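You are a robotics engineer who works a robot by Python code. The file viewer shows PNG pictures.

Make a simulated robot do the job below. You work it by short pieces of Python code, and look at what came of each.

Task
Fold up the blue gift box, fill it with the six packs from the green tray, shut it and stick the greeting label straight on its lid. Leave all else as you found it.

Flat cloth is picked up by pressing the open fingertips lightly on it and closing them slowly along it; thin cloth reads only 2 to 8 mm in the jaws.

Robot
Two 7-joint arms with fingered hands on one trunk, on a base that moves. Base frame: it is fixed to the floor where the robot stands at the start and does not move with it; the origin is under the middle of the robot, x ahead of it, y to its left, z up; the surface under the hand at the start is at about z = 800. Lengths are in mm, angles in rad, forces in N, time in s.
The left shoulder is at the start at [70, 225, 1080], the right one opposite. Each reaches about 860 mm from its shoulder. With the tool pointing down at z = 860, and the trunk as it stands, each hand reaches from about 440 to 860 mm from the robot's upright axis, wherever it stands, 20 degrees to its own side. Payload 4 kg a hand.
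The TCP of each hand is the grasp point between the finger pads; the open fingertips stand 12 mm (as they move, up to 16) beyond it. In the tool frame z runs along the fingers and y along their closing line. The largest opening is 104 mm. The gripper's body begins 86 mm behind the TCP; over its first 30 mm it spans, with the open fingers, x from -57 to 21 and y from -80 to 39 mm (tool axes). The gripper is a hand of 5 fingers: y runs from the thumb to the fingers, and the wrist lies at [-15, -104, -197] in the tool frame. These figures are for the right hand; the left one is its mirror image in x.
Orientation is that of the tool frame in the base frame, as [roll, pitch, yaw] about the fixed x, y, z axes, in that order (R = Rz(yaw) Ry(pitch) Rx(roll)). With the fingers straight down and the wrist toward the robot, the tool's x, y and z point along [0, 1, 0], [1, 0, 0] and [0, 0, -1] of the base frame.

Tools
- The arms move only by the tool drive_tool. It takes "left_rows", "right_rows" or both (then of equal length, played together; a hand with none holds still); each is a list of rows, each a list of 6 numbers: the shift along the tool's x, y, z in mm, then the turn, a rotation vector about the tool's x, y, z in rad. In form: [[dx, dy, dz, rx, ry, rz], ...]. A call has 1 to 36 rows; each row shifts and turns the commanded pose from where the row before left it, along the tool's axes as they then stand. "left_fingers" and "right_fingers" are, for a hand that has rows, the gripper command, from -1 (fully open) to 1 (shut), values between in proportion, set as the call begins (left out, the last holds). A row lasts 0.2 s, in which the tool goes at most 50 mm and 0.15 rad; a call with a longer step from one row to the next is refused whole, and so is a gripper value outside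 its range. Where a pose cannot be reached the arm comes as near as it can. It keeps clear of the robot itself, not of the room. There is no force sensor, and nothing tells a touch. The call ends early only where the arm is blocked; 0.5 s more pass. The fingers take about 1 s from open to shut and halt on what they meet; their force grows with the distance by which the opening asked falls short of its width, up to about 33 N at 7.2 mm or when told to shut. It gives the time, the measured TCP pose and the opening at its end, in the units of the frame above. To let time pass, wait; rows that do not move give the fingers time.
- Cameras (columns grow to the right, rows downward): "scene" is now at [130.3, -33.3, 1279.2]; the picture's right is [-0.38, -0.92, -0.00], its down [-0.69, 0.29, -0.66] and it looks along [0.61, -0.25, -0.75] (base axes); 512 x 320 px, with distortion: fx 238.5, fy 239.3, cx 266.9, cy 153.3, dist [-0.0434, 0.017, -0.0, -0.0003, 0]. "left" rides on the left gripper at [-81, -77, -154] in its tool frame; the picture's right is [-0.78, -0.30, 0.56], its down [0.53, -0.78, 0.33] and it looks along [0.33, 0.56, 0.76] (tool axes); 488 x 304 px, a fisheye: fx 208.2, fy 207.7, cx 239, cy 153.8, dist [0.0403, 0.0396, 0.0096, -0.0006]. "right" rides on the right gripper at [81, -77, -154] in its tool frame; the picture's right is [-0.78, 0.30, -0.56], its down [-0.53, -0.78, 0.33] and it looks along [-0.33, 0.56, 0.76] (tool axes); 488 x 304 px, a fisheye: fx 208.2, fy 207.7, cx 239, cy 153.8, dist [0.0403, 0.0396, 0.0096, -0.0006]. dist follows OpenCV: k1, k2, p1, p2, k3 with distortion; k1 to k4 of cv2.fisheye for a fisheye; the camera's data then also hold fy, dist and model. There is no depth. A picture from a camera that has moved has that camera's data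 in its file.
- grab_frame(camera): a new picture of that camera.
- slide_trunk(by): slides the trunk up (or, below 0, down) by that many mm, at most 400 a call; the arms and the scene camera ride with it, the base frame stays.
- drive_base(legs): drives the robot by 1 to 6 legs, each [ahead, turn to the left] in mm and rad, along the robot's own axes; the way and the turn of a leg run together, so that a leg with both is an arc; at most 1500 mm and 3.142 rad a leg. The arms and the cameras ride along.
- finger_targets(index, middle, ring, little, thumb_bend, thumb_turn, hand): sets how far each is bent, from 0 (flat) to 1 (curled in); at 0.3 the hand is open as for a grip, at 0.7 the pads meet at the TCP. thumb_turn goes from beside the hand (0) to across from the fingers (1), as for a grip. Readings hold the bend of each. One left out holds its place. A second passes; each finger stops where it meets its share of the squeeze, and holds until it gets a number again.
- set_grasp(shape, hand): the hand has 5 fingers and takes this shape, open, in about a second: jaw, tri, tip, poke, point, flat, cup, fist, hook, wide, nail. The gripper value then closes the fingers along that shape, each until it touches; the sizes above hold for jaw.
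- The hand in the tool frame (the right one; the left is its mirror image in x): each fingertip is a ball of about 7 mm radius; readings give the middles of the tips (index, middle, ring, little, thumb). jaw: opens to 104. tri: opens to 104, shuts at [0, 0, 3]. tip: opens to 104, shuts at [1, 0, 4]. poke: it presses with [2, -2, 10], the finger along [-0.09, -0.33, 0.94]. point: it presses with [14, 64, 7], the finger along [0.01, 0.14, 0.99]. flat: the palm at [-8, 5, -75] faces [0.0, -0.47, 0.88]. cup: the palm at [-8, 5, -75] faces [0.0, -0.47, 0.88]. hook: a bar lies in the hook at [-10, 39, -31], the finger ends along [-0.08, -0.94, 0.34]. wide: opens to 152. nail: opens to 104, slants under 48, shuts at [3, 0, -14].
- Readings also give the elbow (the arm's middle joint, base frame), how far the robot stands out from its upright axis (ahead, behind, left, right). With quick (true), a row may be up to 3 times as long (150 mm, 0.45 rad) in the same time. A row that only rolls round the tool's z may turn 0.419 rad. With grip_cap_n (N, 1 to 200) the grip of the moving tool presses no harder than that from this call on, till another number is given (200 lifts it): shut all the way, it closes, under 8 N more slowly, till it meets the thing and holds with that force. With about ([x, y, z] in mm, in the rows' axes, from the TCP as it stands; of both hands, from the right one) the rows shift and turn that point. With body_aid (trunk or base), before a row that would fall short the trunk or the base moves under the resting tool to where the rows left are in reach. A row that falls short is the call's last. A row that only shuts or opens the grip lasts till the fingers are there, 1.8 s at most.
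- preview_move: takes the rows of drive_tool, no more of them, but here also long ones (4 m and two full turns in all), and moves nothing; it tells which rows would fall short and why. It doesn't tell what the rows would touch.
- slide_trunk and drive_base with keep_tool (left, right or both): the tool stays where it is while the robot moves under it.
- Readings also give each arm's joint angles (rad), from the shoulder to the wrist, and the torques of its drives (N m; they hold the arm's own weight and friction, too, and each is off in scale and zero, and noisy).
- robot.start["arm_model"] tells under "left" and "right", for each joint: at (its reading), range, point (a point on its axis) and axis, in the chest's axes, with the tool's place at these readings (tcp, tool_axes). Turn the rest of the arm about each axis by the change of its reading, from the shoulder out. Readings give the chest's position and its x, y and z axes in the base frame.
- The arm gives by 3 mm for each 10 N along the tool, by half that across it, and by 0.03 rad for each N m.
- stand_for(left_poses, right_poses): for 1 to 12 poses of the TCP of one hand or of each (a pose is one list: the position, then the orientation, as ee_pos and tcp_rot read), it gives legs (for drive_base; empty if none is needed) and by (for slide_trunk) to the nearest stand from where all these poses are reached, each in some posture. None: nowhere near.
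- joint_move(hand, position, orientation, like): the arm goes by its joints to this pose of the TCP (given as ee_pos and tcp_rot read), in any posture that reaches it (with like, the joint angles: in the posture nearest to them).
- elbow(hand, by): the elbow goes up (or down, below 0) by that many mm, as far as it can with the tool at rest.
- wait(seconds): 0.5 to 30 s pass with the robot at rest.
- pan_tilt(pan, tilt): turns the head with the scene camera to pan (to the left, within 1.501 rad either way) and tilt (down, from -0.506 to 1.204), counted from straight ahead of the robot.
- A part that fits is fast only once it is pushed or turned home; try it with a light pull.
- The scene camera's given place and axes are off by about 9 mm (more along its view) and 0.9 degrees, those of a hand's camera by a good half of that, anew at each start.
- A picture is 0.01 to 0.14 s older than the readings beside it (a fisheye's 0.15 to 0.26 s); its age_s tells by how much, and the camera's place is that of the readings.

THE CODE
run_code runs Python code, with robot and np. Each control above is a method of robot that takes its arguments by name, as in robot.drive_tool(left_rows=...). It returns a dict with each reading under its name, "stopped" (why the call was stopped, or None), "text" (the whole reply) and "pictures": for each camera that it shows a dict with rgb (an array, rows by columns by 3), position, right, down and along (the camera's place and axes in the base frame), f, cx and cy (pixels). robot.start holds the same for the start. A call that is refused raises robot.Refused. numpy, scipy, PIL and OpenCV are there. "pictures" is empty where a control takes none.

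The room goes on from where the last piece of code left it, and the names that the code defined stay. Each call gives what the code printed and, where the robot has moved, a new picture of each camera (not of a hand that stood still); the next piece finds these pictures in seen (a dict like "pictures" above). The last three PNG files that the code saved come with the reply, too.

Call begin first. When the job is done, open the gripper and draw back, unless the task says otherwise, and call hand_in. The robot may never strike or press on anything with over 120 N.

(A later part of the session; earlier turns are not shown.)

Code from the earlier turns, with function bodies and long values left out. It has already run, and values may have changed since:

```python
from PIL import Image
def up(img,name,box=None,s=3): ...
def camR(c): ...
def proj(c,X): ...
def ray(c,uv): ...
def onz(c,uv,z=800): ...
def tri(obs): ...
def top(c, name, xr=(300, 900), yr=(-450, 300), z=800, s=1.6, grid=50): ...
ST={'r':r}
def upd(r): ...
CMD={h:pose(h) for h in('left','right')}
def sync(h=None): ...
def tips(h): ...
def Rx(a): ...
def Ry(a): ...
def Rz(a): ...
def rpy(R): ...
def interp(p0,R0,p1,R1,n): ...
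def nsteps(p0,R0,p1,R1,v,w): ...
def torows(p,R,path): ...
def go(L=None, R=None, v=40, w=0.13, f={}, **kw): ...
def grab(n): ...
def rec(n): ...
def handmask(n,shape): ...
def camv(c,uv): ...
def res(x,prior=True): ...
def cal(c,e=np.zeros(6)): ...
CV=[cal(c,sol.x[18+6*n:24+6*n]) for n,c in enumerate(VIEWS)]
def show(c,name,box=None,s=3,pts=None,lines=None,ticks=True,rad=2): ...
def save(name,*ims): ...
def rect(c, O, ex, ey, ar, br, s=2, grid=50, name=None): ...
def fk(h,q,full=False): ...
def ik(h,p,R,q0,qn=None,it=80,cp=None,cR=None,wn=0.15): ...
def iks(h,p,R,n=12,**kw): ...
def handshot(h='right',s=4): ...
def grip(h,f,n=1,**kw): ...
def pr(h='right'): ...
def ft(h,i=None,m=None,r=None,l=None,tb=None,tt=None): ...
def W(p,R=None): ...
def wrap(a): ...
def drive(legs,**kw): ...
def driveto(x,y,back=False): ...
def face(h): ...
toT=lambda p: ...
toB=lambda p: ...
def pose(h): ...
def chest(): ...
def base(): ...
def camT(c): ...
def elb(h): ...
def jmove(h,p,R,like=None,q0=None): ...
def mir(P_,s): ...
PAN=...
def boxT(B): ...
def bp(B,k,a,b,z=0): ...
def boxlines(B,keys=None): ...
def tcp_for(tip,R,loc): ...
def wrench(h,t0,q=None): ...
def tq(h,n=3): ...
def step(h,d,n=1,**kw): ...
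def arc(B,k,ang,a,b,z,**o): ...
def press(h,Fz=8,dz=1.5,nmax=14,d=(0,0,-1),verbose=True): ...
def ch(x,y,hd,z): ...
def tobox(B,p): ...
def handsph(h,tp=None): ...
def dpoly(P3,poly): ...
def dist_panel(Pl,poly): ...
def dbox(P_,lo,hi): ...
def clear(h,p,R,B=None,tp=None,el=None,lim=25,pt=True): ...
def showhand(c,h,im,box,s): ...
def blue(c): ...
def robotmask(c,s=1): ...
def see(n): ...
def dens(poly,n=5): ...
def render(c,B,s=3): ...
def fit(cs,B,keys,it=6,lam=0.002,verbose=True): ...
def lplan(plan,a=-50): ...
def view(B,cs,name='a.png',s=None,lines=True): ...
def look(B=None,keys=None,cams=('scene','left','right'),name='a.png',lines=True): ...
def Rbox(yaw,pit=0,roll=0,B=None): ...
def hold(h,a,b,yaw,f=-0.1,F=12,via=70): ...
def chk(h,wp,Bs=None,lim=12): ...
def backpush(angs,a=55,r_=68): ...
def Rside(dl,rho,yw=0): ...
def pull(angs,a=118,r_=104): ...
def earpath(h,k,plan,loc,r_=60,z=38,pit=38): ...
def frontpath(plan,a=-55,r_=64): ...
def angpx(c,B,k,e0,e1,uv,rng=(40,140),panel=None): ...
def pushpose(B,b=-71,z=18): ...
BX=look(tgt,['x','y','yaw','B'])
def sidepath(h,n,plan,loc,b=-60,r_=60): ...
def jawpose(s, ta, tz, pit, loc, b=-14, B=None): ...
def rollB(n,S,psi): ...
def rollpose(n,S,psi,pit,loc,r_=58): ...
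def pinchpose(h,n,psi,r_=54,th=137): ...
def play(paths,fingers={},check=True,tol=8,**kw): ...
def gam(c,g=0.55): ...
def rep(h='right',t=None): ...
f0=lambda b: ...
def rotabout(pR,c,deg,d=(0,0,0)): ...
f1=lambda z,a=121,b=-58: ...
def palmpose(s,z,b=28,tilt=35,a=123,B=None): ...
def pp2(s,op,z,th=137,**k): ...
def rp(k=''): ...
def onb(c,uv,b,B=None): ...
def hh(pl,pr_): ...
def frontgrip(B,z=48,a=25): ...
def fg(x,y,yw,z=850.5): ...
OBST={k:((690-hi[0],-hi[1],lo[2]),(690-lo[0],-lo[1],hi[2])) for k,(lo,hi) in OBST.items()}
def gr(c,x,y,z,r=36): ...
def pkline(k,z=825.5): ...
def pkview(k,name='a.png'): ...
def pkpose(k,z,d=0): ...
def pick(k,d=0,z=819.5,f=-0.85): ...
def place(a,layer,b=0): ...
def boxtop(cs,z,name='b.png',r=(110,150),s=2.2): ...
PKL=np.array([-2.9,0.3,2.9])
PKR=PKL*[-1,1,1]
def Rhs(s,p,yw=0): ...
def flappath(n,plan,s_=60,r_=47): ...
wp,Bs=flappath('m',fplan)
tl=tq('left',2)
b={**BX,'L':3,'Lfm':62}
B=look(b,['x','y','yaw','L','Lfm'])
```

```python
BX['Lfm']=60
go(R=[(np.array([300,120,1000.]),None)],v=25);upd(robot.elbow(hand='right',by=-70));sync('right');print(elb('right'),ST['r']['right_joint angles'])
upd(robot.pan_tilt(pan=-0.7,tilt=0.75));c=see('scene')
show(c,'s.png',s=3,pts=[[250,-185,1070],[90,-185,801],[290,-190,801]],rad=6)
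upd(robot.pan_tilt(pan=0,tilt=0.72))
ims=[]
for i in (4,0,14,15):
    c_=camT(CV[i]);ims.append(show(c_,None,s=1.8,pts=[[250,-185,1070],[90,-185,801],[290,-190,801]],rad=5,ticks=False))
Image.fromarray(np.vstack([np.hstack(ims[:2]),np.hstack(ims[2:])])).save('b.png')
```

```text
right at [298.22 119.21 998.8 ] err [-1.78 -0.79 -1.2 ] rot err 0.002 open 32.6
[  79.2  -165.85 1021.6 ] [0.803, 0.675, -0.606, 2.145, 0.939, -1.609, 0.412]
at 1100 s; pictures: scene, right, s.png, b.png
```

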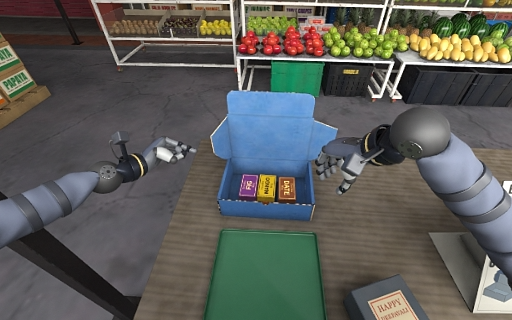

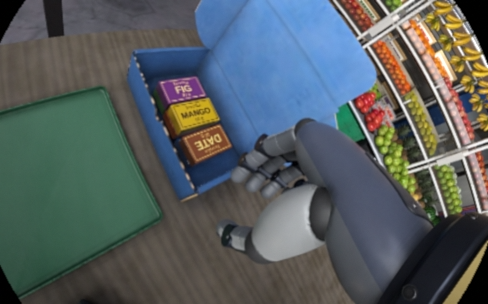

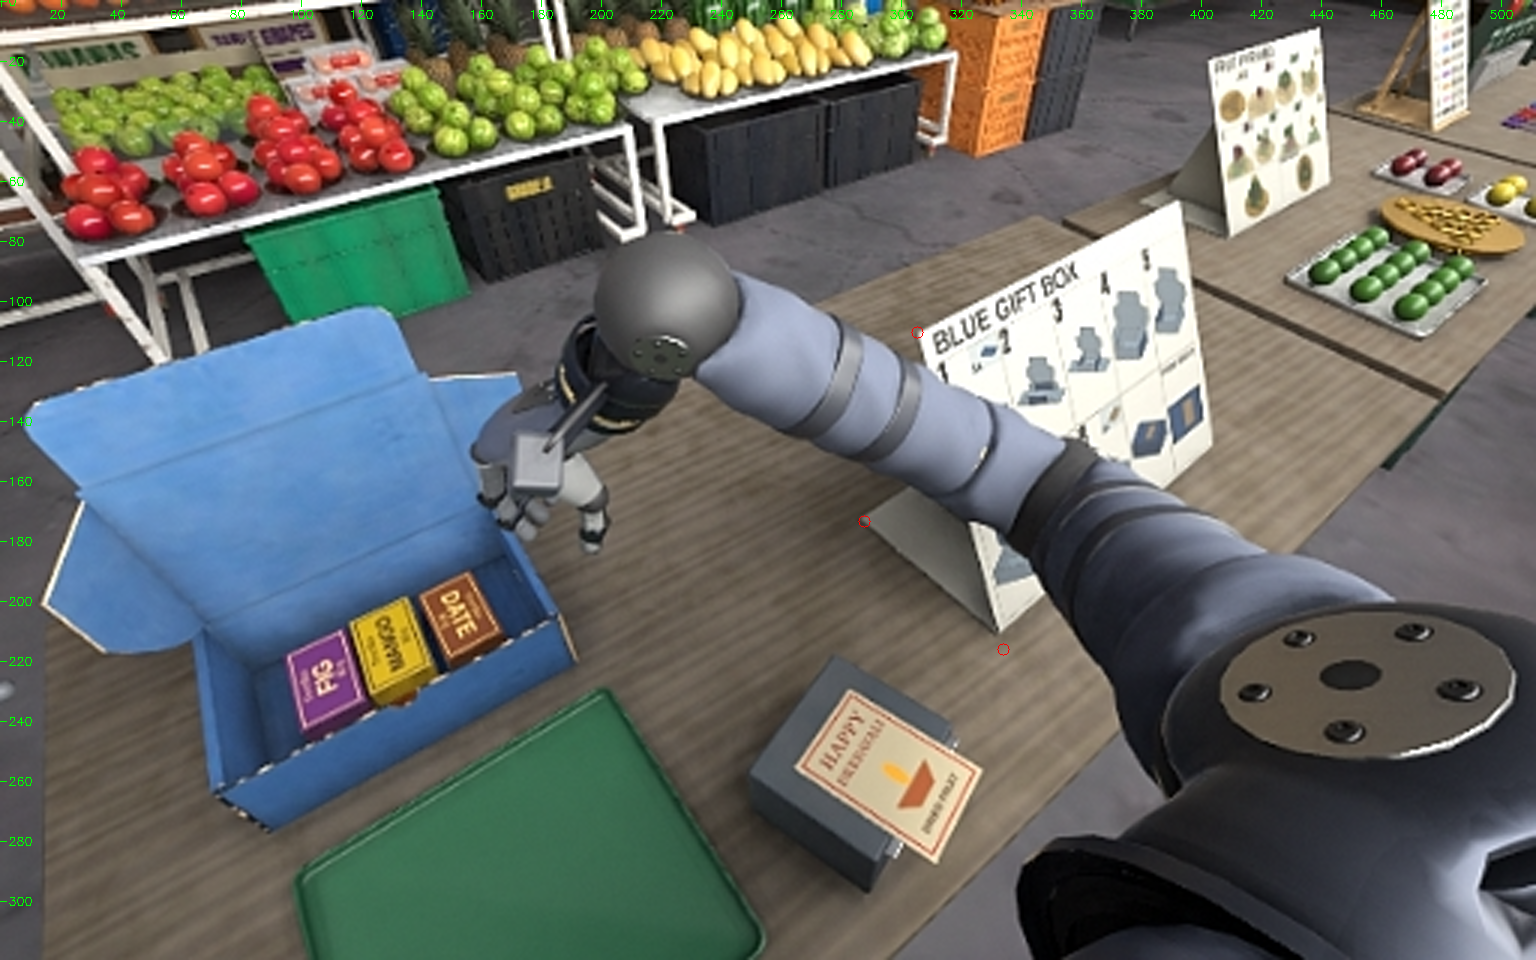

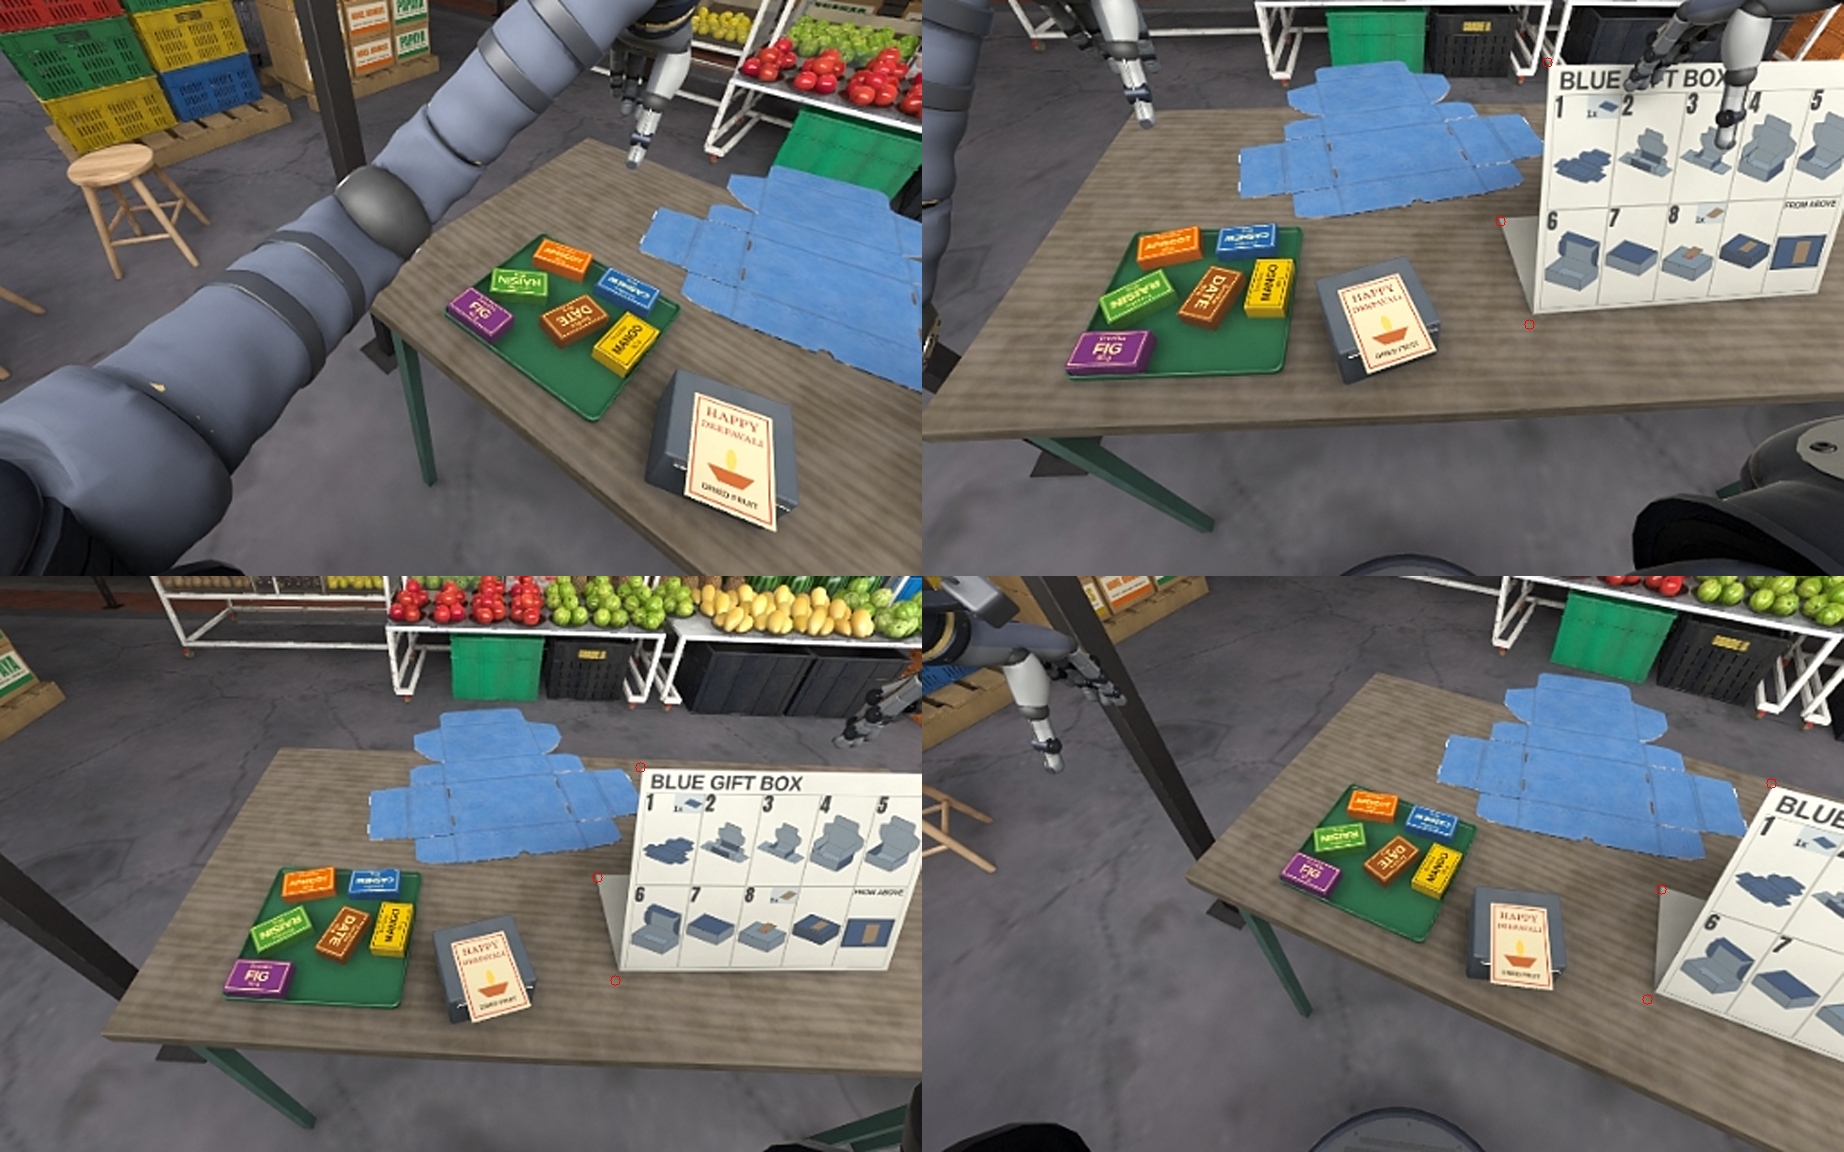

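```python
del OBST['card'];OBST['cardfoot']=((110,-640,800),(290,-188,830))
for i in range(6):
    z0=801+i*44.5;x0=108+i*23.7;OBST['card%d'%i]=((x0,-640,z0),(x0+24+(60 if i<4 else 0),-186,z0+44.5))
upd(robot.set_grasp(shape='poke',hand='right'));upd(robot.wait(seconds=1));sync('right');pr('right')
fplan=[(-20,5.8,60,0),(0,5.8,60,0),(15,11,60,0),(30,14,60,8),(45,14,60,14),(60,12,60,20),(75,10,60,25),(87,8,60,28),(97,6,60,30)]
wp,Bs=flappath('p',fplan);pre=[(wp[0][0]+[-120,-45,25],Rhs(1,50,20)),(wp[0][0]+[0,-42,10],wp[0][1])]
for qn in ([0.9,0.2,-0.4,0.9,1.8,-1,0],[0.8,0.0,0,0.9,1.5,-1,0]):
    q=np.array(qn)
    for (p,R),b in zip(pre+wp,[BX]*2+Bs):
        q,e,el,m=ik('right',p,R,q,qn=qn);print(p.round(),q,round(e),el.round(),[x for x in clear('right',p,R,b,el=el,lim=70,pt=False) if x[:4] in('card','disp')])
    print()
```

```text
poke 0.2 [0.71, 0.93, 0.95, 0.96, 1.0, 1.0] [[2.2, 1.0, 3.3], [-8.4, -3.3, -47.1], [-24.9, -7.0, -55.0], [-36.3, -7.5, -61.9], [6.0, -3.5, -41.4]]
[393.  47. 967.] [ 0.28  0.34  0.06  1.98  0.65 -1.26  0.88] 0 [-17. -80. 900.] ['disp-forearm -38']
[513.  50. 952.] [ 0.77  0.55 -0.41  1.11  1.55 -0.92  0.27] 0 [  91. -134. 1001.] ['disp-forearm 67', 'card2-forearm 36', 'card3-forearm 11', 'card4-forearm 7', 'card5-forearm 7']
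[513.  92. 942.] [ 0.75  0.49 -0.44  1.15  1.47 -0.86  0.34] 0 [  93. -118.  990.] ['disp-forearm 49', 'card1-forearm 69', 'card2-forearm 42', 'card3-forearm 29', 'card4-forearm 29', 'card5-forearm 36']
[497.  87. 941.] [ 0.7   0.52 -0.42  1.24  1.46 -0.86  0.37] 0 [  78. -127.  983.] ['disp-forearm 49', 'card1-forearm 63', 'card2-forearm 36', 'card3-forearm 21', 'card4-forearm 26', 'card5-forearm 31']
[479.  87. 940.] [ 0.64  0.55 -0.39  1.33  1.43 -0.86  0.42] 0 [  63. -135.  974.] ['disp-forearm 47', 'card1-forearm 56', 'card2-forearm 32', 'card3-forearm 20', 'card4-forearm 23', 'card5-forearm 34']
[463.  90. 937.] [ 0.48  0.47 -0.22  1.53  1.12 -0.87  0.65] 0 [  32. -113.  938.] ['disp-forearm 8', 'card1-forearm 60', 'card2-forearm 46', 'card3-forearm 46', 'card4-forearm 53', 'card5-forearm 63']
[452.  96. 935.] [ 0.38  0.32 -0.08  1.66  0.86 -0.94  0.73] 0 [ 12. -70. 908.] ['disp-forearm -45']
[445. 105. 934.] [ 0.31  0.16  0.01  1.76  0.64 -1.    0.79] 0 [ -3. -22. 889.] ['disp-forearm -58']
[440. 115. 935.] [ 0.28  0.04  0.05  1.82  0.46 -1.02  0.83] 0 [-14.  17. 881.] ['disp-forearm -58']
[438. 125. 936.] [ 0.26 -0.03  0.05  1.85  0.35 -1.02  0.87] 0 [-19.  40. 879.] ['disp-forearm -58']
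[439. 133. 938.] [ 0.26 -0.07  0.03  1.87  0.27 -1.01  0.9 ] 0 [-20.  54. 879.] ['disp-forearm -58']

[393.  47. 967.] [ 0.3   0.16  0.18  1.98  0.58 -1.37  0.72] 0 [ -6. -26. 888.] ['disp-forearm -58']
[513.  50. 952.] [ 0.72  0.36 -0.05  1.11  1.25 -1.12  0.23] 0 [ 97. -83. 974.] ['disp-forearm 19', 'card2-forearm 54', 'card3-forearm 39', 'card4-forearm 36', 'card5-forearm 36']
[513.  92. 942.] [ 0.7   0.29 -0.08  1.15  1.18 -1.07  0.28] 0 [ 96. -62. 963.] ['disp-forearm 5', 'card3-forearm 66', 'card4-forearm 66', 'card5-forearm 70']
[497.  87. 941.] [ 0.64  0.31 -0.06  1.24  1.18 -1.09  0.3 ] 0 [ 82. -68. 952.] ['disp-forearm -5', 'card2-forearm 67', 'card3-forearm 61', 'card4-forearm 61', 'card5-forearm 64']
[479.  87. 940.] [ 0.58  0.31 -0.04  1.33  1.16 -1.11  0.34] 0 [ 67. -70. 941.] ['disp-forearm -16', 'card2-forearm 63', 'card3-forearm 59', 'card4-forearm 60', 'card5-forearm 65']
[463.  90. 937.] [ 0.46  0.23  0.05  1.53  0.95 -1.09  0.49] 0 [ 37. -45. 913.] ['disp-forearm -45']
[452.  96. 935.] [ 0.38  0.13  0.11  1.66  0.77 -1.09  0.57] 0 [ 17. -13. 896.] ['disp-forearm -58']
[445. 105. 934.] [ 0.33  0.01  0.14  1.76  0.59 -1.09  0.64] 0 [  1.  23. 886.] ['disp-forearm -58']
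[440. 115. 935.] [ 0.29 -0.08  0.14  1.82  0.44 -1.07  0.7 ] 0 [-11.  53. 883.] ['disp-forearm -58']
[438. 125. 936.] [ 0.27 -0.13  0.13  1.85  0.34 -1.05  0.75] 0 [-17.  71. 882.] ['disp-forearm -58']
[439. 133. 938.] [ 0.26 -0.16  0.11  1.87  0.26 -1.04  0.79] 0 [-19.  82. 883.] ['disp-forearm -58']
at 1103 s; pictures: scene, right
```

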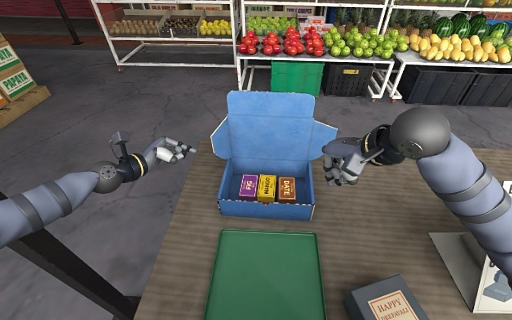

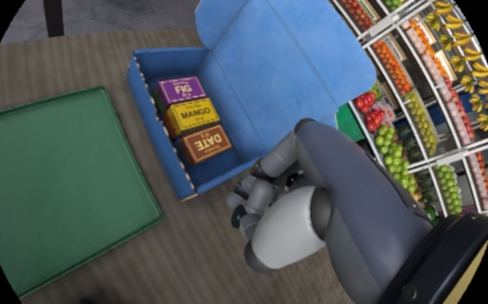

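```python
upd(robot.slide_trunk(by=60.));sync();print(chest()[0])
def flappath(n,plan,s_=60):
    s=1 if n=='p' else -1;loc=PKR if s>0 else PKL;wp=[];Bs=[]
    for th,L,p,yw,r_ in plan:
        b={**BX,'L':L,'Lf'+n:th};R=Rhs(s,p,yw)
        wp.append((tcp_for(bp(b,'Lf'+n,s*(118+r_),160+s_,-10),R,loc),R));Bs.append({**b,'Lf'+n:max(th,0)})
    return wp,Bs
fplan=[(-16,5.8,45,-5,56),(0,5.8,45,-5,56),(15,12,45,-3,54),(30,16,45,4,52),(45,16,45,12,51),(60,14,45,20,50),(75,11,45,27,50),(87,9,45,32,50),(96,7,45,35,50)]
wp,Bs=flappath('p',fplan,s_=66);pre=[(wp[0][0]+[-110,-30,90],Rhs(1,30,10)),(wp[0][0]+[0,-25,70],Rhs(1,38,-5)),(wp[0][0]+[0,-18,10],wp[0][1])]
qn=[1.0,0.45,-0.8,1.2,1.5,-1,0];q=np.array(qn)
for (p,R),b in zip(pre+wp,[BX]*3+Bs):
    q,e,el,m=ik('right',p,R,q,qn=qn);print(p.round(),q,round(e),el.round(),[x for x in clear('right',p,R,b,el=el,lim=70,pt=False) if x[:4] in('card','disp')],clear('right',p,R,b,lim=15,pt=False))
C_=handsph('right');b=Bs[1];T_=boxT(b)['Lfp']
for w_,b in zip(wp[1:],Bs[1:]):
    T_=boxT(b)['Lfp'];print([round(float(min(dist_panel(((w_[0]+w_[1]@c[1])[None]-T_[1])@T_[0],PAN['Lfp'][3])[0]-c[2] for c in C_ if c[0]==nm))) for nm in('idx','mid','thumb','palm')])
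```

```text
[-192.7   254.23 1252.9 ]
[ 402.   52. 1039.] [ 0.68  0.8  -0.53  1.9   0.84 -1.23  1.08] 0 [  42. -200. 1081.] [] []
[ 512.   57. 1019.] [ 0.99  0.64 -0.75  1.2   1.37 -0.96  0.41] 0 [ 115. -156. 1115.] ['card4-forearm 61', 'card5-forearm 32'] []
[512.  64. 959.] [ 0.87  0.58 -0.69  1.07  1.51 -0.85  0.22] 0 [ 106. -140. 1083.] ['card3-forearm 66', 'card4-forearm 34', 'card5-forearm 18'] []
[512.  82. 949.] [ 0.86  0.56 -0.71  1.07  1.48 -0.82  0.24] 0 [ 108. -132. 1078.] ['card3-forearm 65', 'card4-forearm 37', 'card5-forearm 26'] ['Lfp-thumb 13']
[496.  78. 948.] [ 0.82  0.6  -0.71  1.16  1.47 -0.81  0.28] 0 [  94. -145. 1073.] ['card3-forearm 60', 'card4-forearm 30', 'card5-forearm 21'] ['Lfp-idx 1']
[475.  80. 946.] [ 0.75  0.66 -0.7   1.31  1.39 -0.77  0.43] 0 [  73. -160. 1066.] ['card3-forearm 52', 'card4-forearm 29', 'card5-forearm 19'] ['Lfp-idx 1']
[458.  86. 942.] [ 0.6   0.64 -0.58  1.49  1.09 -0.78  0.71] 0 [  46. -159. 1039.] ['card3-forearm 51', 'card4-forearm 36', 'card5-forearm 43'] ['Lfp-idx 1']
[446.  93. 939.] [ 0.44  0.51 -0.37  1.63  0.76 -0.89  0.88] 0 [  21. -123.  997.] ['disp-forearm 57'] ['Lfp-idx 1']
[439. 103. 939.] [ 0.34  0.34 -0.24  1.73  0.47 -1.    0.98] 0 [  2. -75. 965.] ['disp-forearm 9'] ['Lfp-idx 1']
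[435. 115. 941.] [ 0.3   0.21 -0.2   1.79  0.25 -1.06  1.07] 0 [ -8. -34. 949.] ['disp-forearm -9'] ['Lfp-idx 1']
[434. 125. 942.] [ 0.28  0.14 -0.21  1.82  0.09 -1.09  1.16] 0 [-12. -10. 944.] ['disp-forearm -14'] ['Lfp-idx 1']
[435. 133. 944.] [ 0.28  0.1  -0.23  1.82 -0.   -1.11  1.23] 0 [-11.   1. 943.] ['disp-forearm -15'] ['Lfp-idx 1']
[1, 24, 10, 41]
[1, 26, 14, 47]
[1, 28, 15, 49]
[1, 29, 15, 49]
[1, 30, 16, 49]
[1, 32, 18, 50]
[1, 34, 20, 51]
[1, 36, 22, 52]
at 1104 s; pictures: scene, right, left
```

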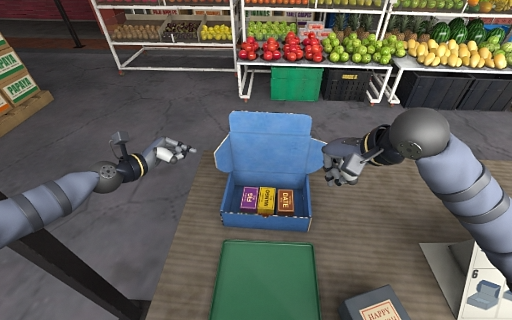

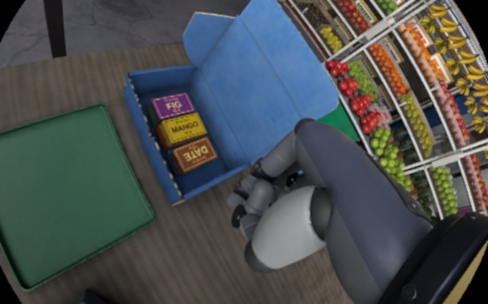

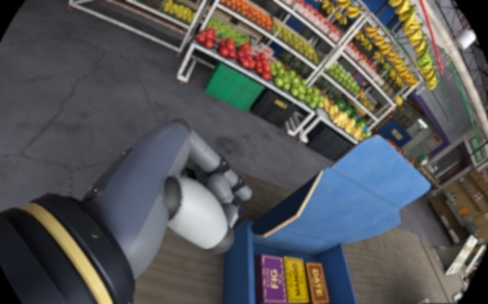

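```python
go(L=[(np.array([400,590,1010.]),Rhs(-1,45,35))],v=25)
Rp=Rbox(40);pp=lambda a,z:(tcp_for(bp(BX,'base',a,5,z),Rp,PKR),Rp)
Rp=Rbox(0)@Ry(0);Rp=Rhs(1,22,0)
wp=[pp(165,130),pp(150,28),pp(137,28),pp(65,28)];chk('right',wp[:3],lim=30)
go(R=wp[:1],v=25);print(elb('right'),clear('right',*pose('right'),BX,el=elb('right'),lim=50,pt=False));sync('right')
go(R=wp[1:2],v=20);print(elb('right'),clear('right',*pose('right'),BX,el=elb('right'),lim=50,pt=False))
look(BX,None)
```

```text
left at [ 401.09  591.4  1010.4 ] err [1.09 1.4  0.4 ] rot err 0.009 open 0.1
0 [ 0.54  0.55 -0.5   1.73  0.65 -1.2   0.73] 0 ['Lfp-mid 24']
1 [ 0.45  0.47 -0.56  1.53  0.56 -0.95  0.68] 0 ['table-idx 23', 'base-idx 29', 'Fep-idx 18', 'Bep-idx 13', 'Sp-idx 13', 'Rp-idx 27', 'Ip-idx 24']
2 [ 0.45  0.45 -0.58  1.53  0.53 -0.96  0.7 ] 0 ['table-idx 23', 'base-idx 22', 'Fep-idx 7', 'Bep-idx -0', 'Sp-idx 0', 'Rp-idx 14', 'Ip-idx 11']
right at [409.89  89.62 935.1 ] err [ 0.33 -1.79 -0.5 ] rot err 0.003 open 0.2
[  43.52 -131.49 1017.5 ] ['Lfp-mid 25']
right at [409.24 107.97 835.9 ] err [-1.11  1.58  2.3 ] rot err 0.002 open 0.2
[  22.82 -108.76  987.4 ] ['table-idx 26', 'disp-forearm 40', 'base-idx 30', 'Fep-idx 16', 'Bep-idx 11', 'Sp-idx 12', 'Rp-idx 25', 'Ip-idx 23', 'Lfp-idx 37']
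at 1110 s; pictures: scene, right, left, a.png
```

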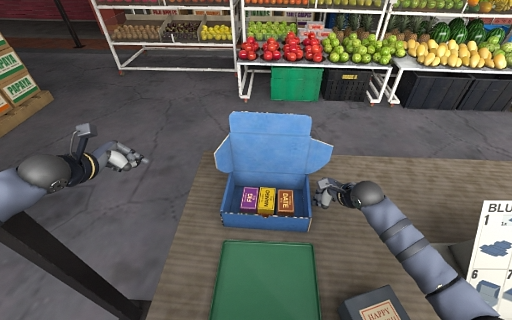

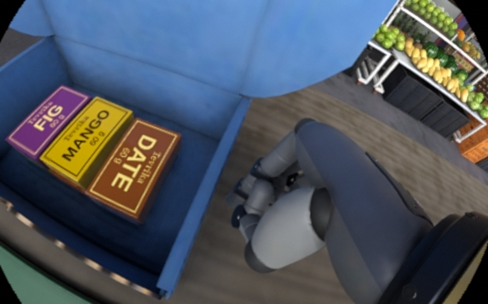

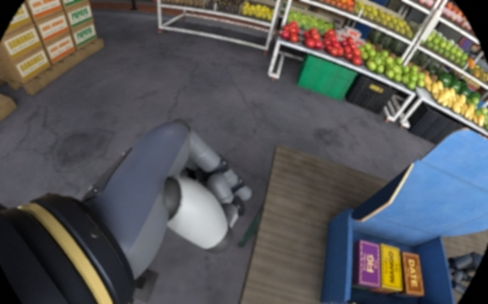

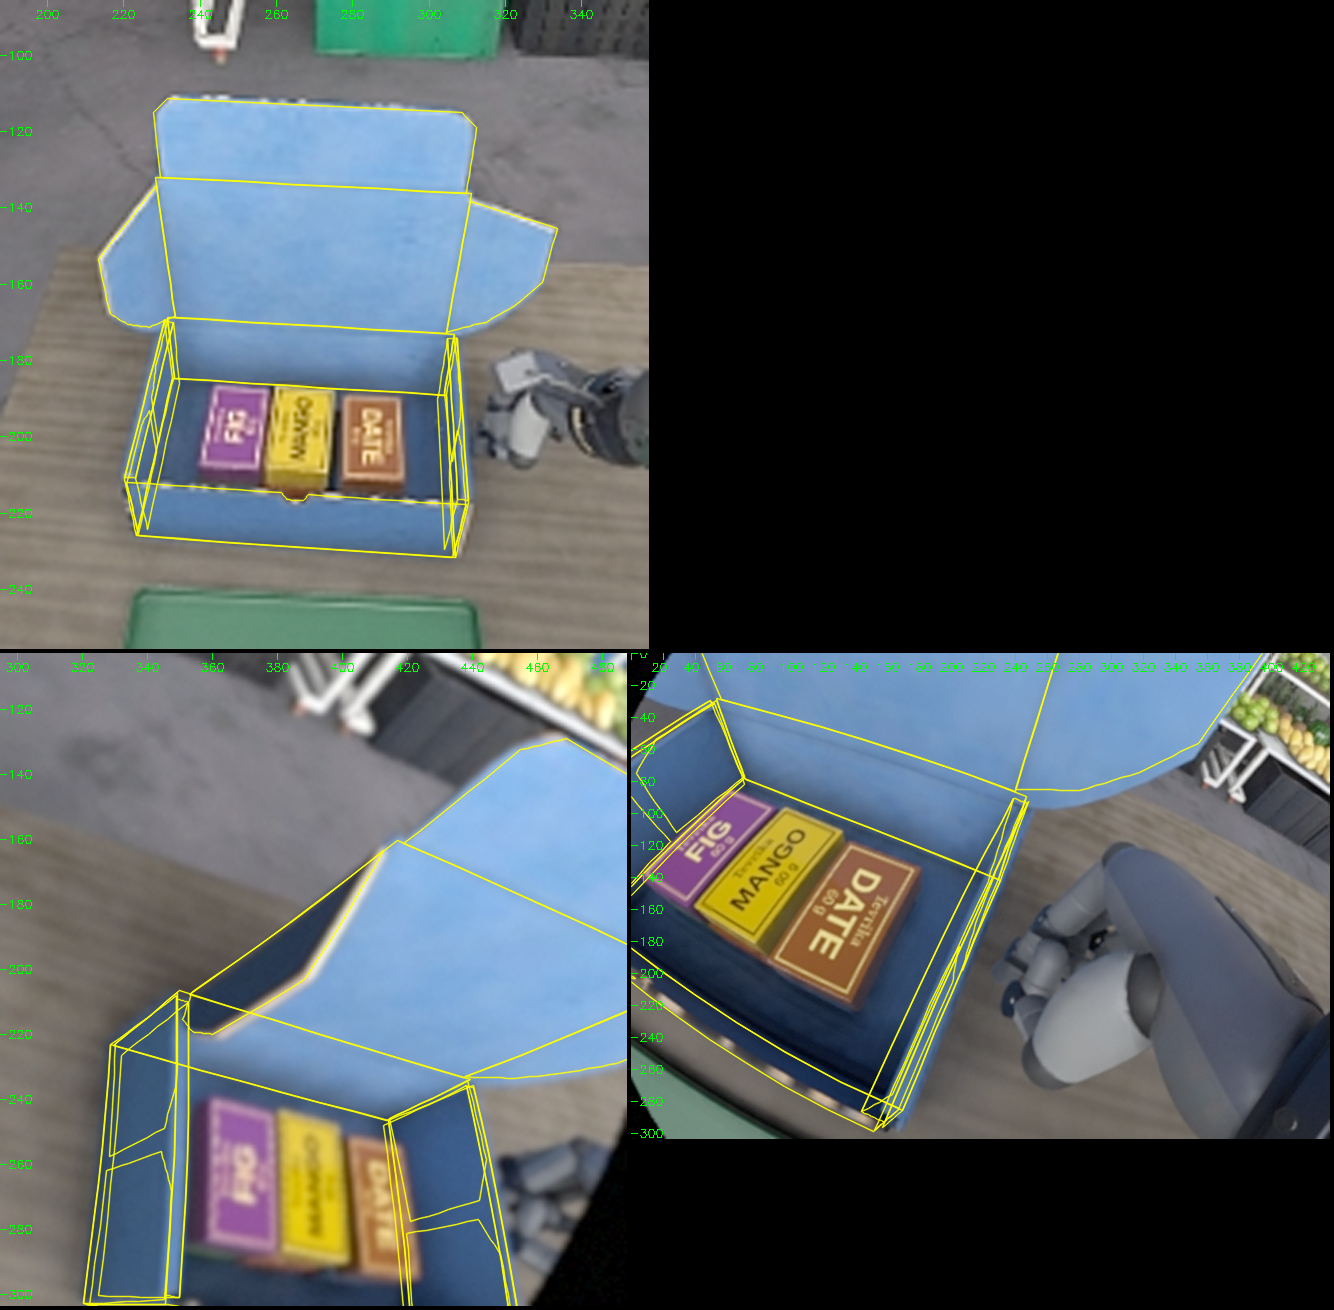

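```python
def armclr(h='right',lim=60): return elb(h).round(),[x for x in clear(h,*pose(h),None,el=elb(h),lim=lim,pt=False) if x[:4] in('card','disp','pole')]
upd(robot.elbow(hand='right',by=45));sync('right');print(armclr())
go(R=[pp(137,28),pp(100,28)],v=8);print(armclr())
go(R=[pp(62,28)],v=8);print(armclr())
go(R=[pp(85,30),pp(100,130)],v=20)
BX['y']+=72;BX['x']+=3.5;B=look(BX,['x','y','yaw','L']);BX.update(B)
```

```text
(array([  42., -148., 1029.]), [])
right at [412.03 155.3  834.2 ] err [-0.93 -1.02  0.6 ] rot err 0.008 open 0.2
(array([  57., -115., 1018.]), [])
right at [414.66 194.19 833.7 ] err [-0.29 -0.08  0.1 ] rot err 0.007 open 0.2
(array([  68.,  -90., 1008.]), ['disp-forearm 54'])
right at [412.59 156.53 937.6 ] err [-0.37  0.21  2.  ] rot err 0.008 open 0.2
fit {'x': 419.1, 'y': 330.7, 'yaw': 266.4, 'L': 7.6} sens [10.   9.4 17.2 15.5]
at 1117 s; pictures: scene, right, a.png
```

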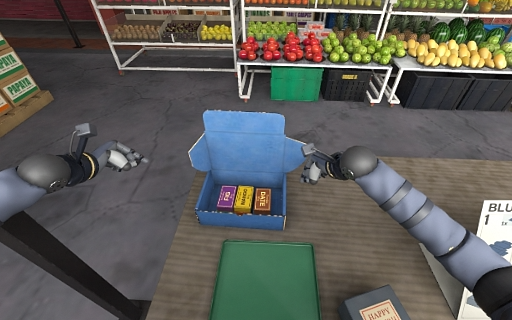

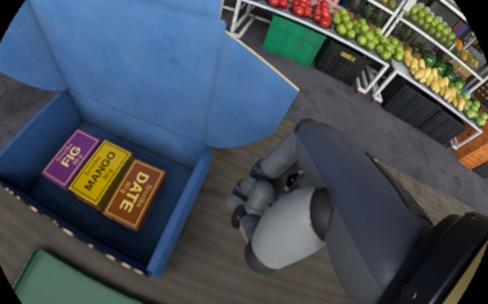

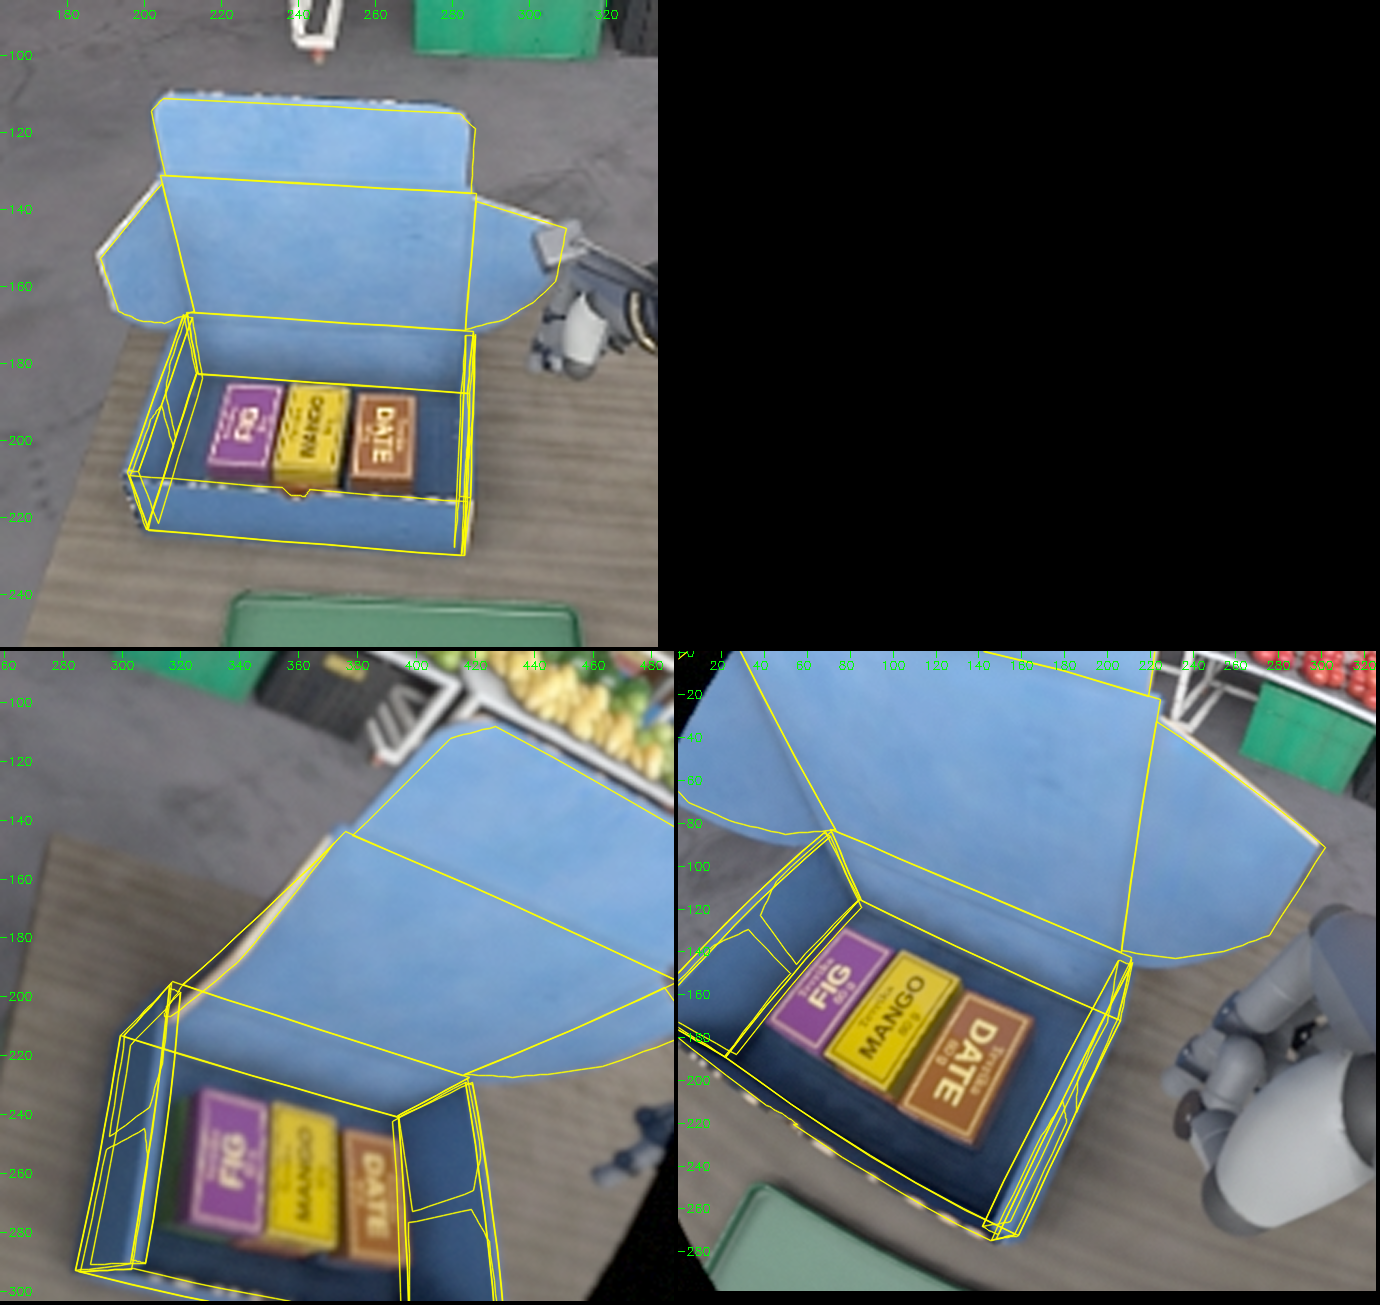

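```python
BX.update({'x':417.3,'L':6.2})
upd(robot.set_grasp(shape='jaw',hand='left'));sync('left')
Rh=Rbox(-30);hp=(bp(BX,'base',0,-8,44+11),Rh)
go(L=[(np.array([330,520,1020.]),Rh),(hp[0]+[-50,30,120],Rh),(hp[0]+[-5,0,70],Rh)],f={'left':0.4},v=30);sync('left');print(armclr('left'))
go(L=[(hp[0]+[0,0,7],Rh)],v=20);press('left',9)
fplan=[(-16,6,52,0,53),(0,6,52,0,53),(15,12,52,0,52),(30,16,52,6,50),(45,16,52,12,49),(60,14,50,18,49),(75,11,48,24,49),(87,9,46,28,49),(96,7,45,30,49)]
wp,Bs=flappath('p',fplan,s_=62);pre=[(wp[0][0]+[-100,-50,20],Rhs(1,40,5)),(wp[0][0]+[0,-45,15],wp[0][1])]
qn=[1.0,0.45,-0.8,1.2,1.5,-1,0];q=np.array(qn)
for (p,R),b in zip(pre+wp,[BX]*2+Bs):
    q,e,el,m=ik('right',p,R,q,qn=qn);print(p.round(),q,round(e),el.round(),[x for x in clear('right',p,R,b,el=el,lim=60,pt=False) if x[:4] in('card','disp')],clear('right',p,R,b,lim=15,pt=False))
```

```text
left at [402.56 332.35 933.  ] err [-1.76  1.14  4.  ] rot err 0.003 open 32.6
(array([ 124.,  639., 1105.]), [])
left at [410.52 332.03 865.5 ] err [ 1.21  0.82 -0.5 ] rot err 0.002 open 32.6
left pressed 7 [409.32 331.2  853.  ] [410.78 328.54 858.5 ] F [-0.55 -0.09 -9.44] tips z [854.32 853.81 858.51 870.94 856.39]
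[412. 104. 965.] [ 0.48  0.61 -0.46  1.76  0.81 -0.99  0.9 ] 0 [  22. -152. 1019.] [] []
[512. 109. 960.] [ 0.8   0.53 -0.68  1.15  1.42 -0.72  0.42] 0 [  97. -127. 1064.] ['card4-forearm 41', 'card5-forearm 40'] []
[512. 154. 945.] [ 0.79  0.45 -0.71  1.15  1.31 -0.67  0.5 ] 0 [ 103. -102. 1052.] [] ['Lfp-thumb 11']
[498. 150. 944.] [ 0.74  0.49 -0.69  1.23  1.28 -0.68  0.54] 0 [  91. -112. 1046.] ['card4-forearm 58'] ['Lfp-idx -0']
[478. 152. 942.] [ 0.68  0.51 -0.65  1.33  1.21 -0.69  0.61] 0 [  75. -120. 1035.] ['card4-forearm 57'] ['Lfp-idx 0']
[461. 157. 938.] [ 0.52  0.42 -0.47  1.48  0.89 -0.76  0.79] 0 [ 44. -97. 999.] ['disp-forearm 48'] ['Lfp-idx 0']
[450. 165. 935.] [ 0.4   0.29 -0.33  1.59  0.63 -0.84  0.88] 0 [ 19. -59. 969.] ['disp-forearm 11'] ['Lfp-idx 0']
[443. 174. 935.] [ 0.34  0.17 -0.26  1.67  0.38 -0.93  0.97] 0 [  4. -21. 953.] ['disp-forearm -5'] ['Lfp-idx 1']
[439. 185. 937.] [ 0.31  0.09 -0.27  1.72  0.16 -0.99  1.1 ] 0 [ -3.   7. 947.] ['disp-forearm -11'] ['Lfp-idx 1']
[437. 195. 938.] [ 0.32  0.06 -0.33  1.73  0.01 -1.05  1.22] 0 [  0.  16. 948.] ['disp-forearm -10'] ['Lfp-idx 1']
[438. 203. 940.] [ 0.35  0.06 -0.38  1.73 -0.05 -1.09  1.31] 0 [  7.  17. 951.] ['disp-forearm -7'] ['Lfp-idx 1']
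at 1130 s; pictures: scene, left
```

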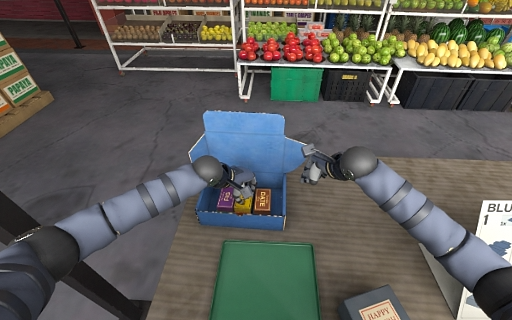

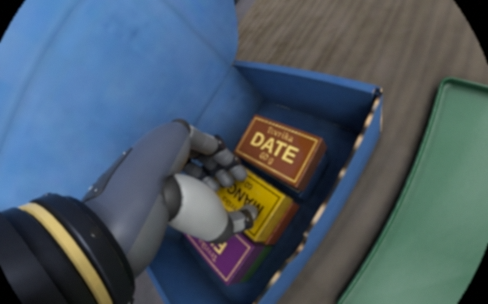

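```python
fplan=[(-16,6,52,0,53),(0,6,52,0,53),(15,12,52,0,52),(30,16,52,3,50),(45,16,50,6,49),(60,14,48,9,49),(75,11,46,12,49),(87,9,45,14,49),(96,7,45,15,49)]
wp,Bs=flappath('p',fplan,s_=62)
def gosafe(h,wps,lim=22,**kw):
    for w_ in wps:
        ok=go(**{h[0].upper():[w_]},**kw);e,l=armclr(h);print('   ',e,l)
        if not ok or any(float(x.split()[1])<lim for x in l): print('HALT');return False
    return True
sync('right')
ok=gosafe('right',[pre[0],((pre[0][0]+pre[1][0])/2,pre[1][1]),pre[1]],v=20)
if ok: sync('right');ok=gosafe('right',[wp[0]],v=15)
look(BX,None)
```

```text
right at [414.81 104.59 966.  ] err [2.43 0.47 1.29] rot err 0.007 open 0.2
    [  31. -172. 1046.] []
right at [463.15 105.26 962.1 ] err [ 0.76 -1.36 -0.11] rot err 0.013 open 0.2
    [  56. -156. 1046.] ['card3-forearm 50', 'card4-forearm 34', 'card5-forearm 37']
right at [510.95 107.64 959.  ] err [-1.44 -1.48 -0.71] rot err 0.013 open 0.2
    [  95. -119. 1052.] ['card3-forearm 60', 'card4-forearm 42', 'card5-forearm 45']
right at [514.11 154.46 943.5 ] err [ 1.73  0.34 -1.21] rot err 0.009 open 0.2
    [ 104.  -95. 1048.] []
at 1136 s; pictures: scene, right, a.png
```

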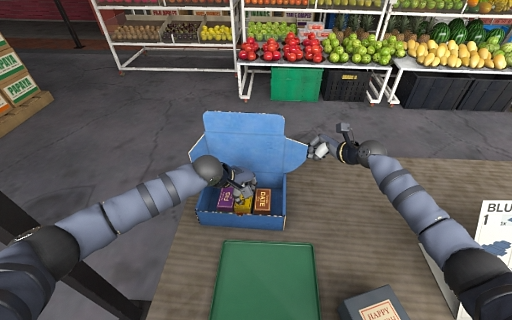

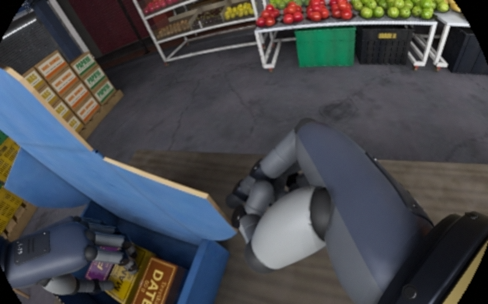

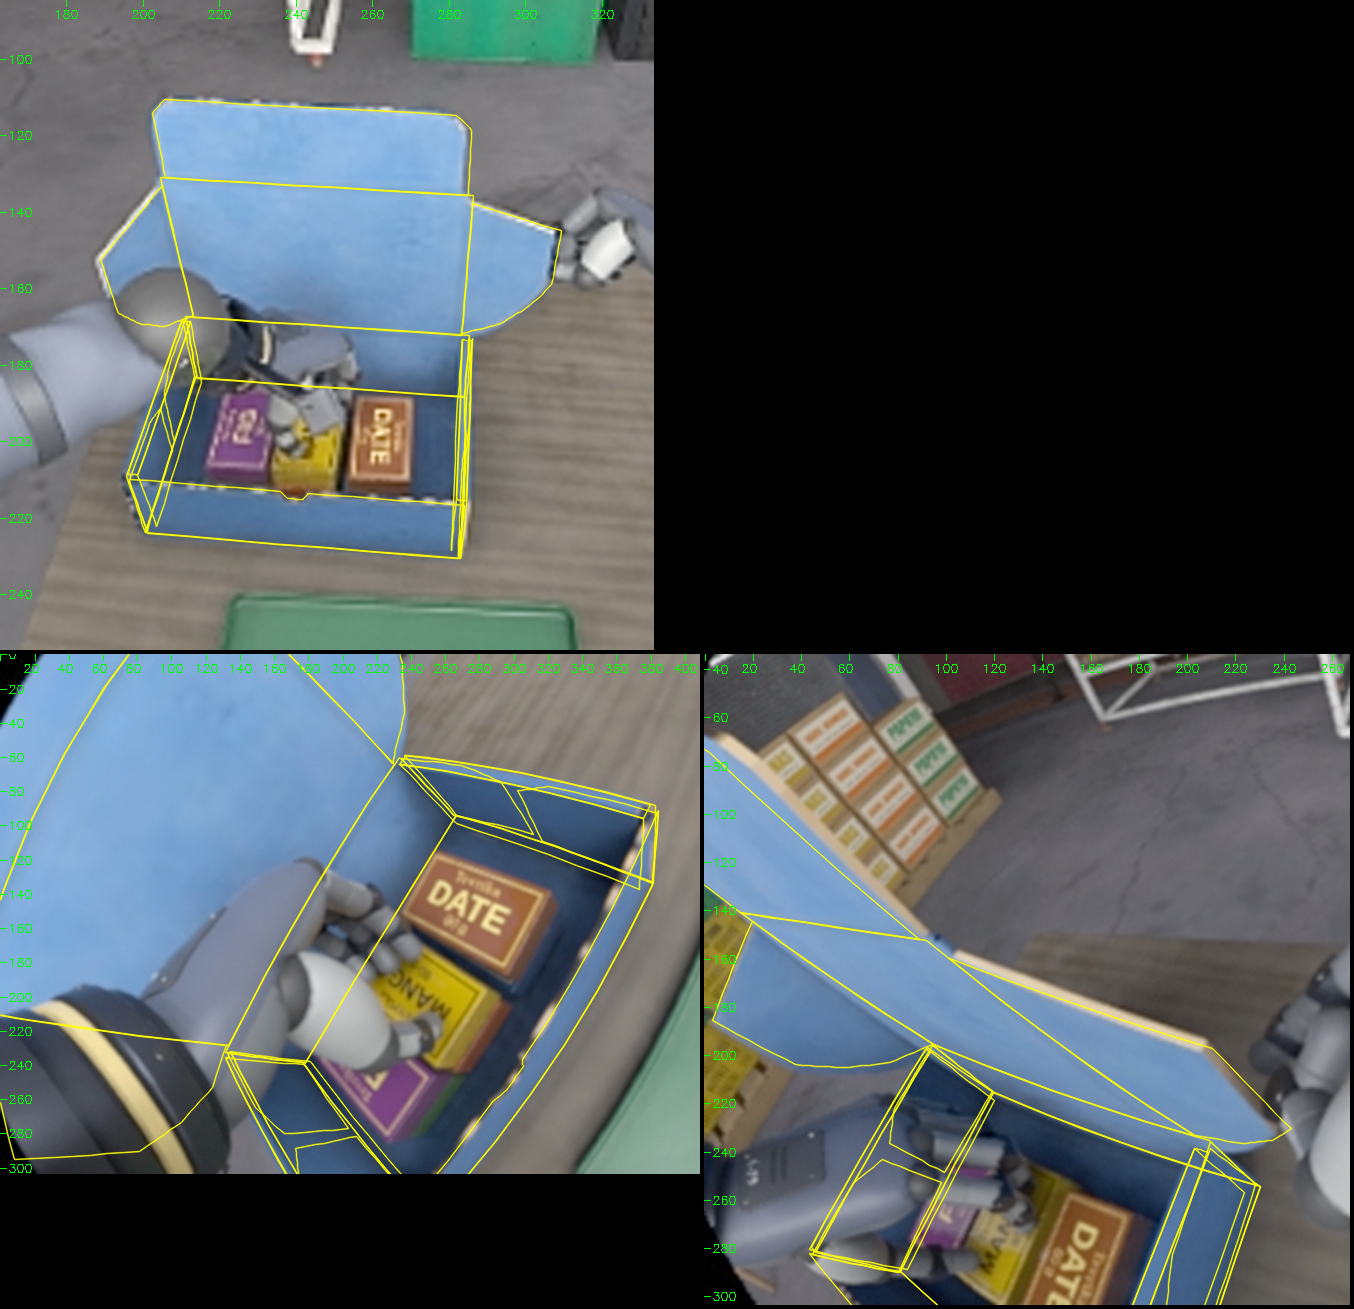

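```python
ok=gosafe('right',wp[1:5],v=8,w=0.06)
b={**BX,'L':18,'Lfp':38};B=look(b,['L','Lfp'],name='b.png')
if ok and B['L']<28:
    ok=gosafe('right',wp[5:],v=8,w=0.06)
    b={**BX,'L':10,'Lfp':95};B=look(b,['L','Lfp']);rep('right')
```

```text
right at [501.15 152.99 942.6 ] err [ 3.24  2.78 -1.29] rot err 0.009 open 0.2
    [  95. -103. 1045.] []
right at [480.07 153.69 940.5 ] err [ 2.29  2.02 -1.48] rot err 0.007 open 0.2
    [  77. -118. 1038.] ['card4-forearm 58']
right at [464.51 155.49 938.4 ] err [ 3.01 -1.74  0.41] rot err 0.007 open 0.2
    [  63. -126. 1029.] []
right at [453.16 163.55 935.1 ] err [ 2.38 -0.97 -0.45] rot err 0.008 open 0.2
    [  55. -125. 1017.] []
fit {'L': 15.1, 'Lfp': 39.6} sens [25.1  1.6]
right at [446.4  172.01 935.1 ] err [ 3.04 -1.59 -0.06] rot err 0.005 open 0.2
    [  46. -115. 1010.] []
right at [440.62 184.03 937.4 ] err [ 1.14 -0.7   0.67] rot err 0.010 open 0.2
    [  47.  -99. 1002.] ['disp-forearm 51']
right at [439.64 193.47 938.2 ] err [ 1.37 -1.19 -0.03] rot err 0.009 open 0.2
    [ 50. -91. 997.] ['disp-forearm 44']
right at [440.63 203.95 939.4 ] err [ 1.31  1.6  -0.61] rot err 0.010 open 0.2
    [ 51. -84. 997.] ['disp-forearm 42']
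fit {'L': 8.8, 'Lfp': 98.2} sens [13.4  2.1]
right cmd [439.32 202.36 940.01] err [ 1.31  1.6  -0.61] open 0.2 [array([122.2,  35.2, 133.8]), array([161.8,  18. , 163.2]), array([147.5,  22. , 168.6])]
at 1143 s; pictures: scene, right, b.png, a.png
```

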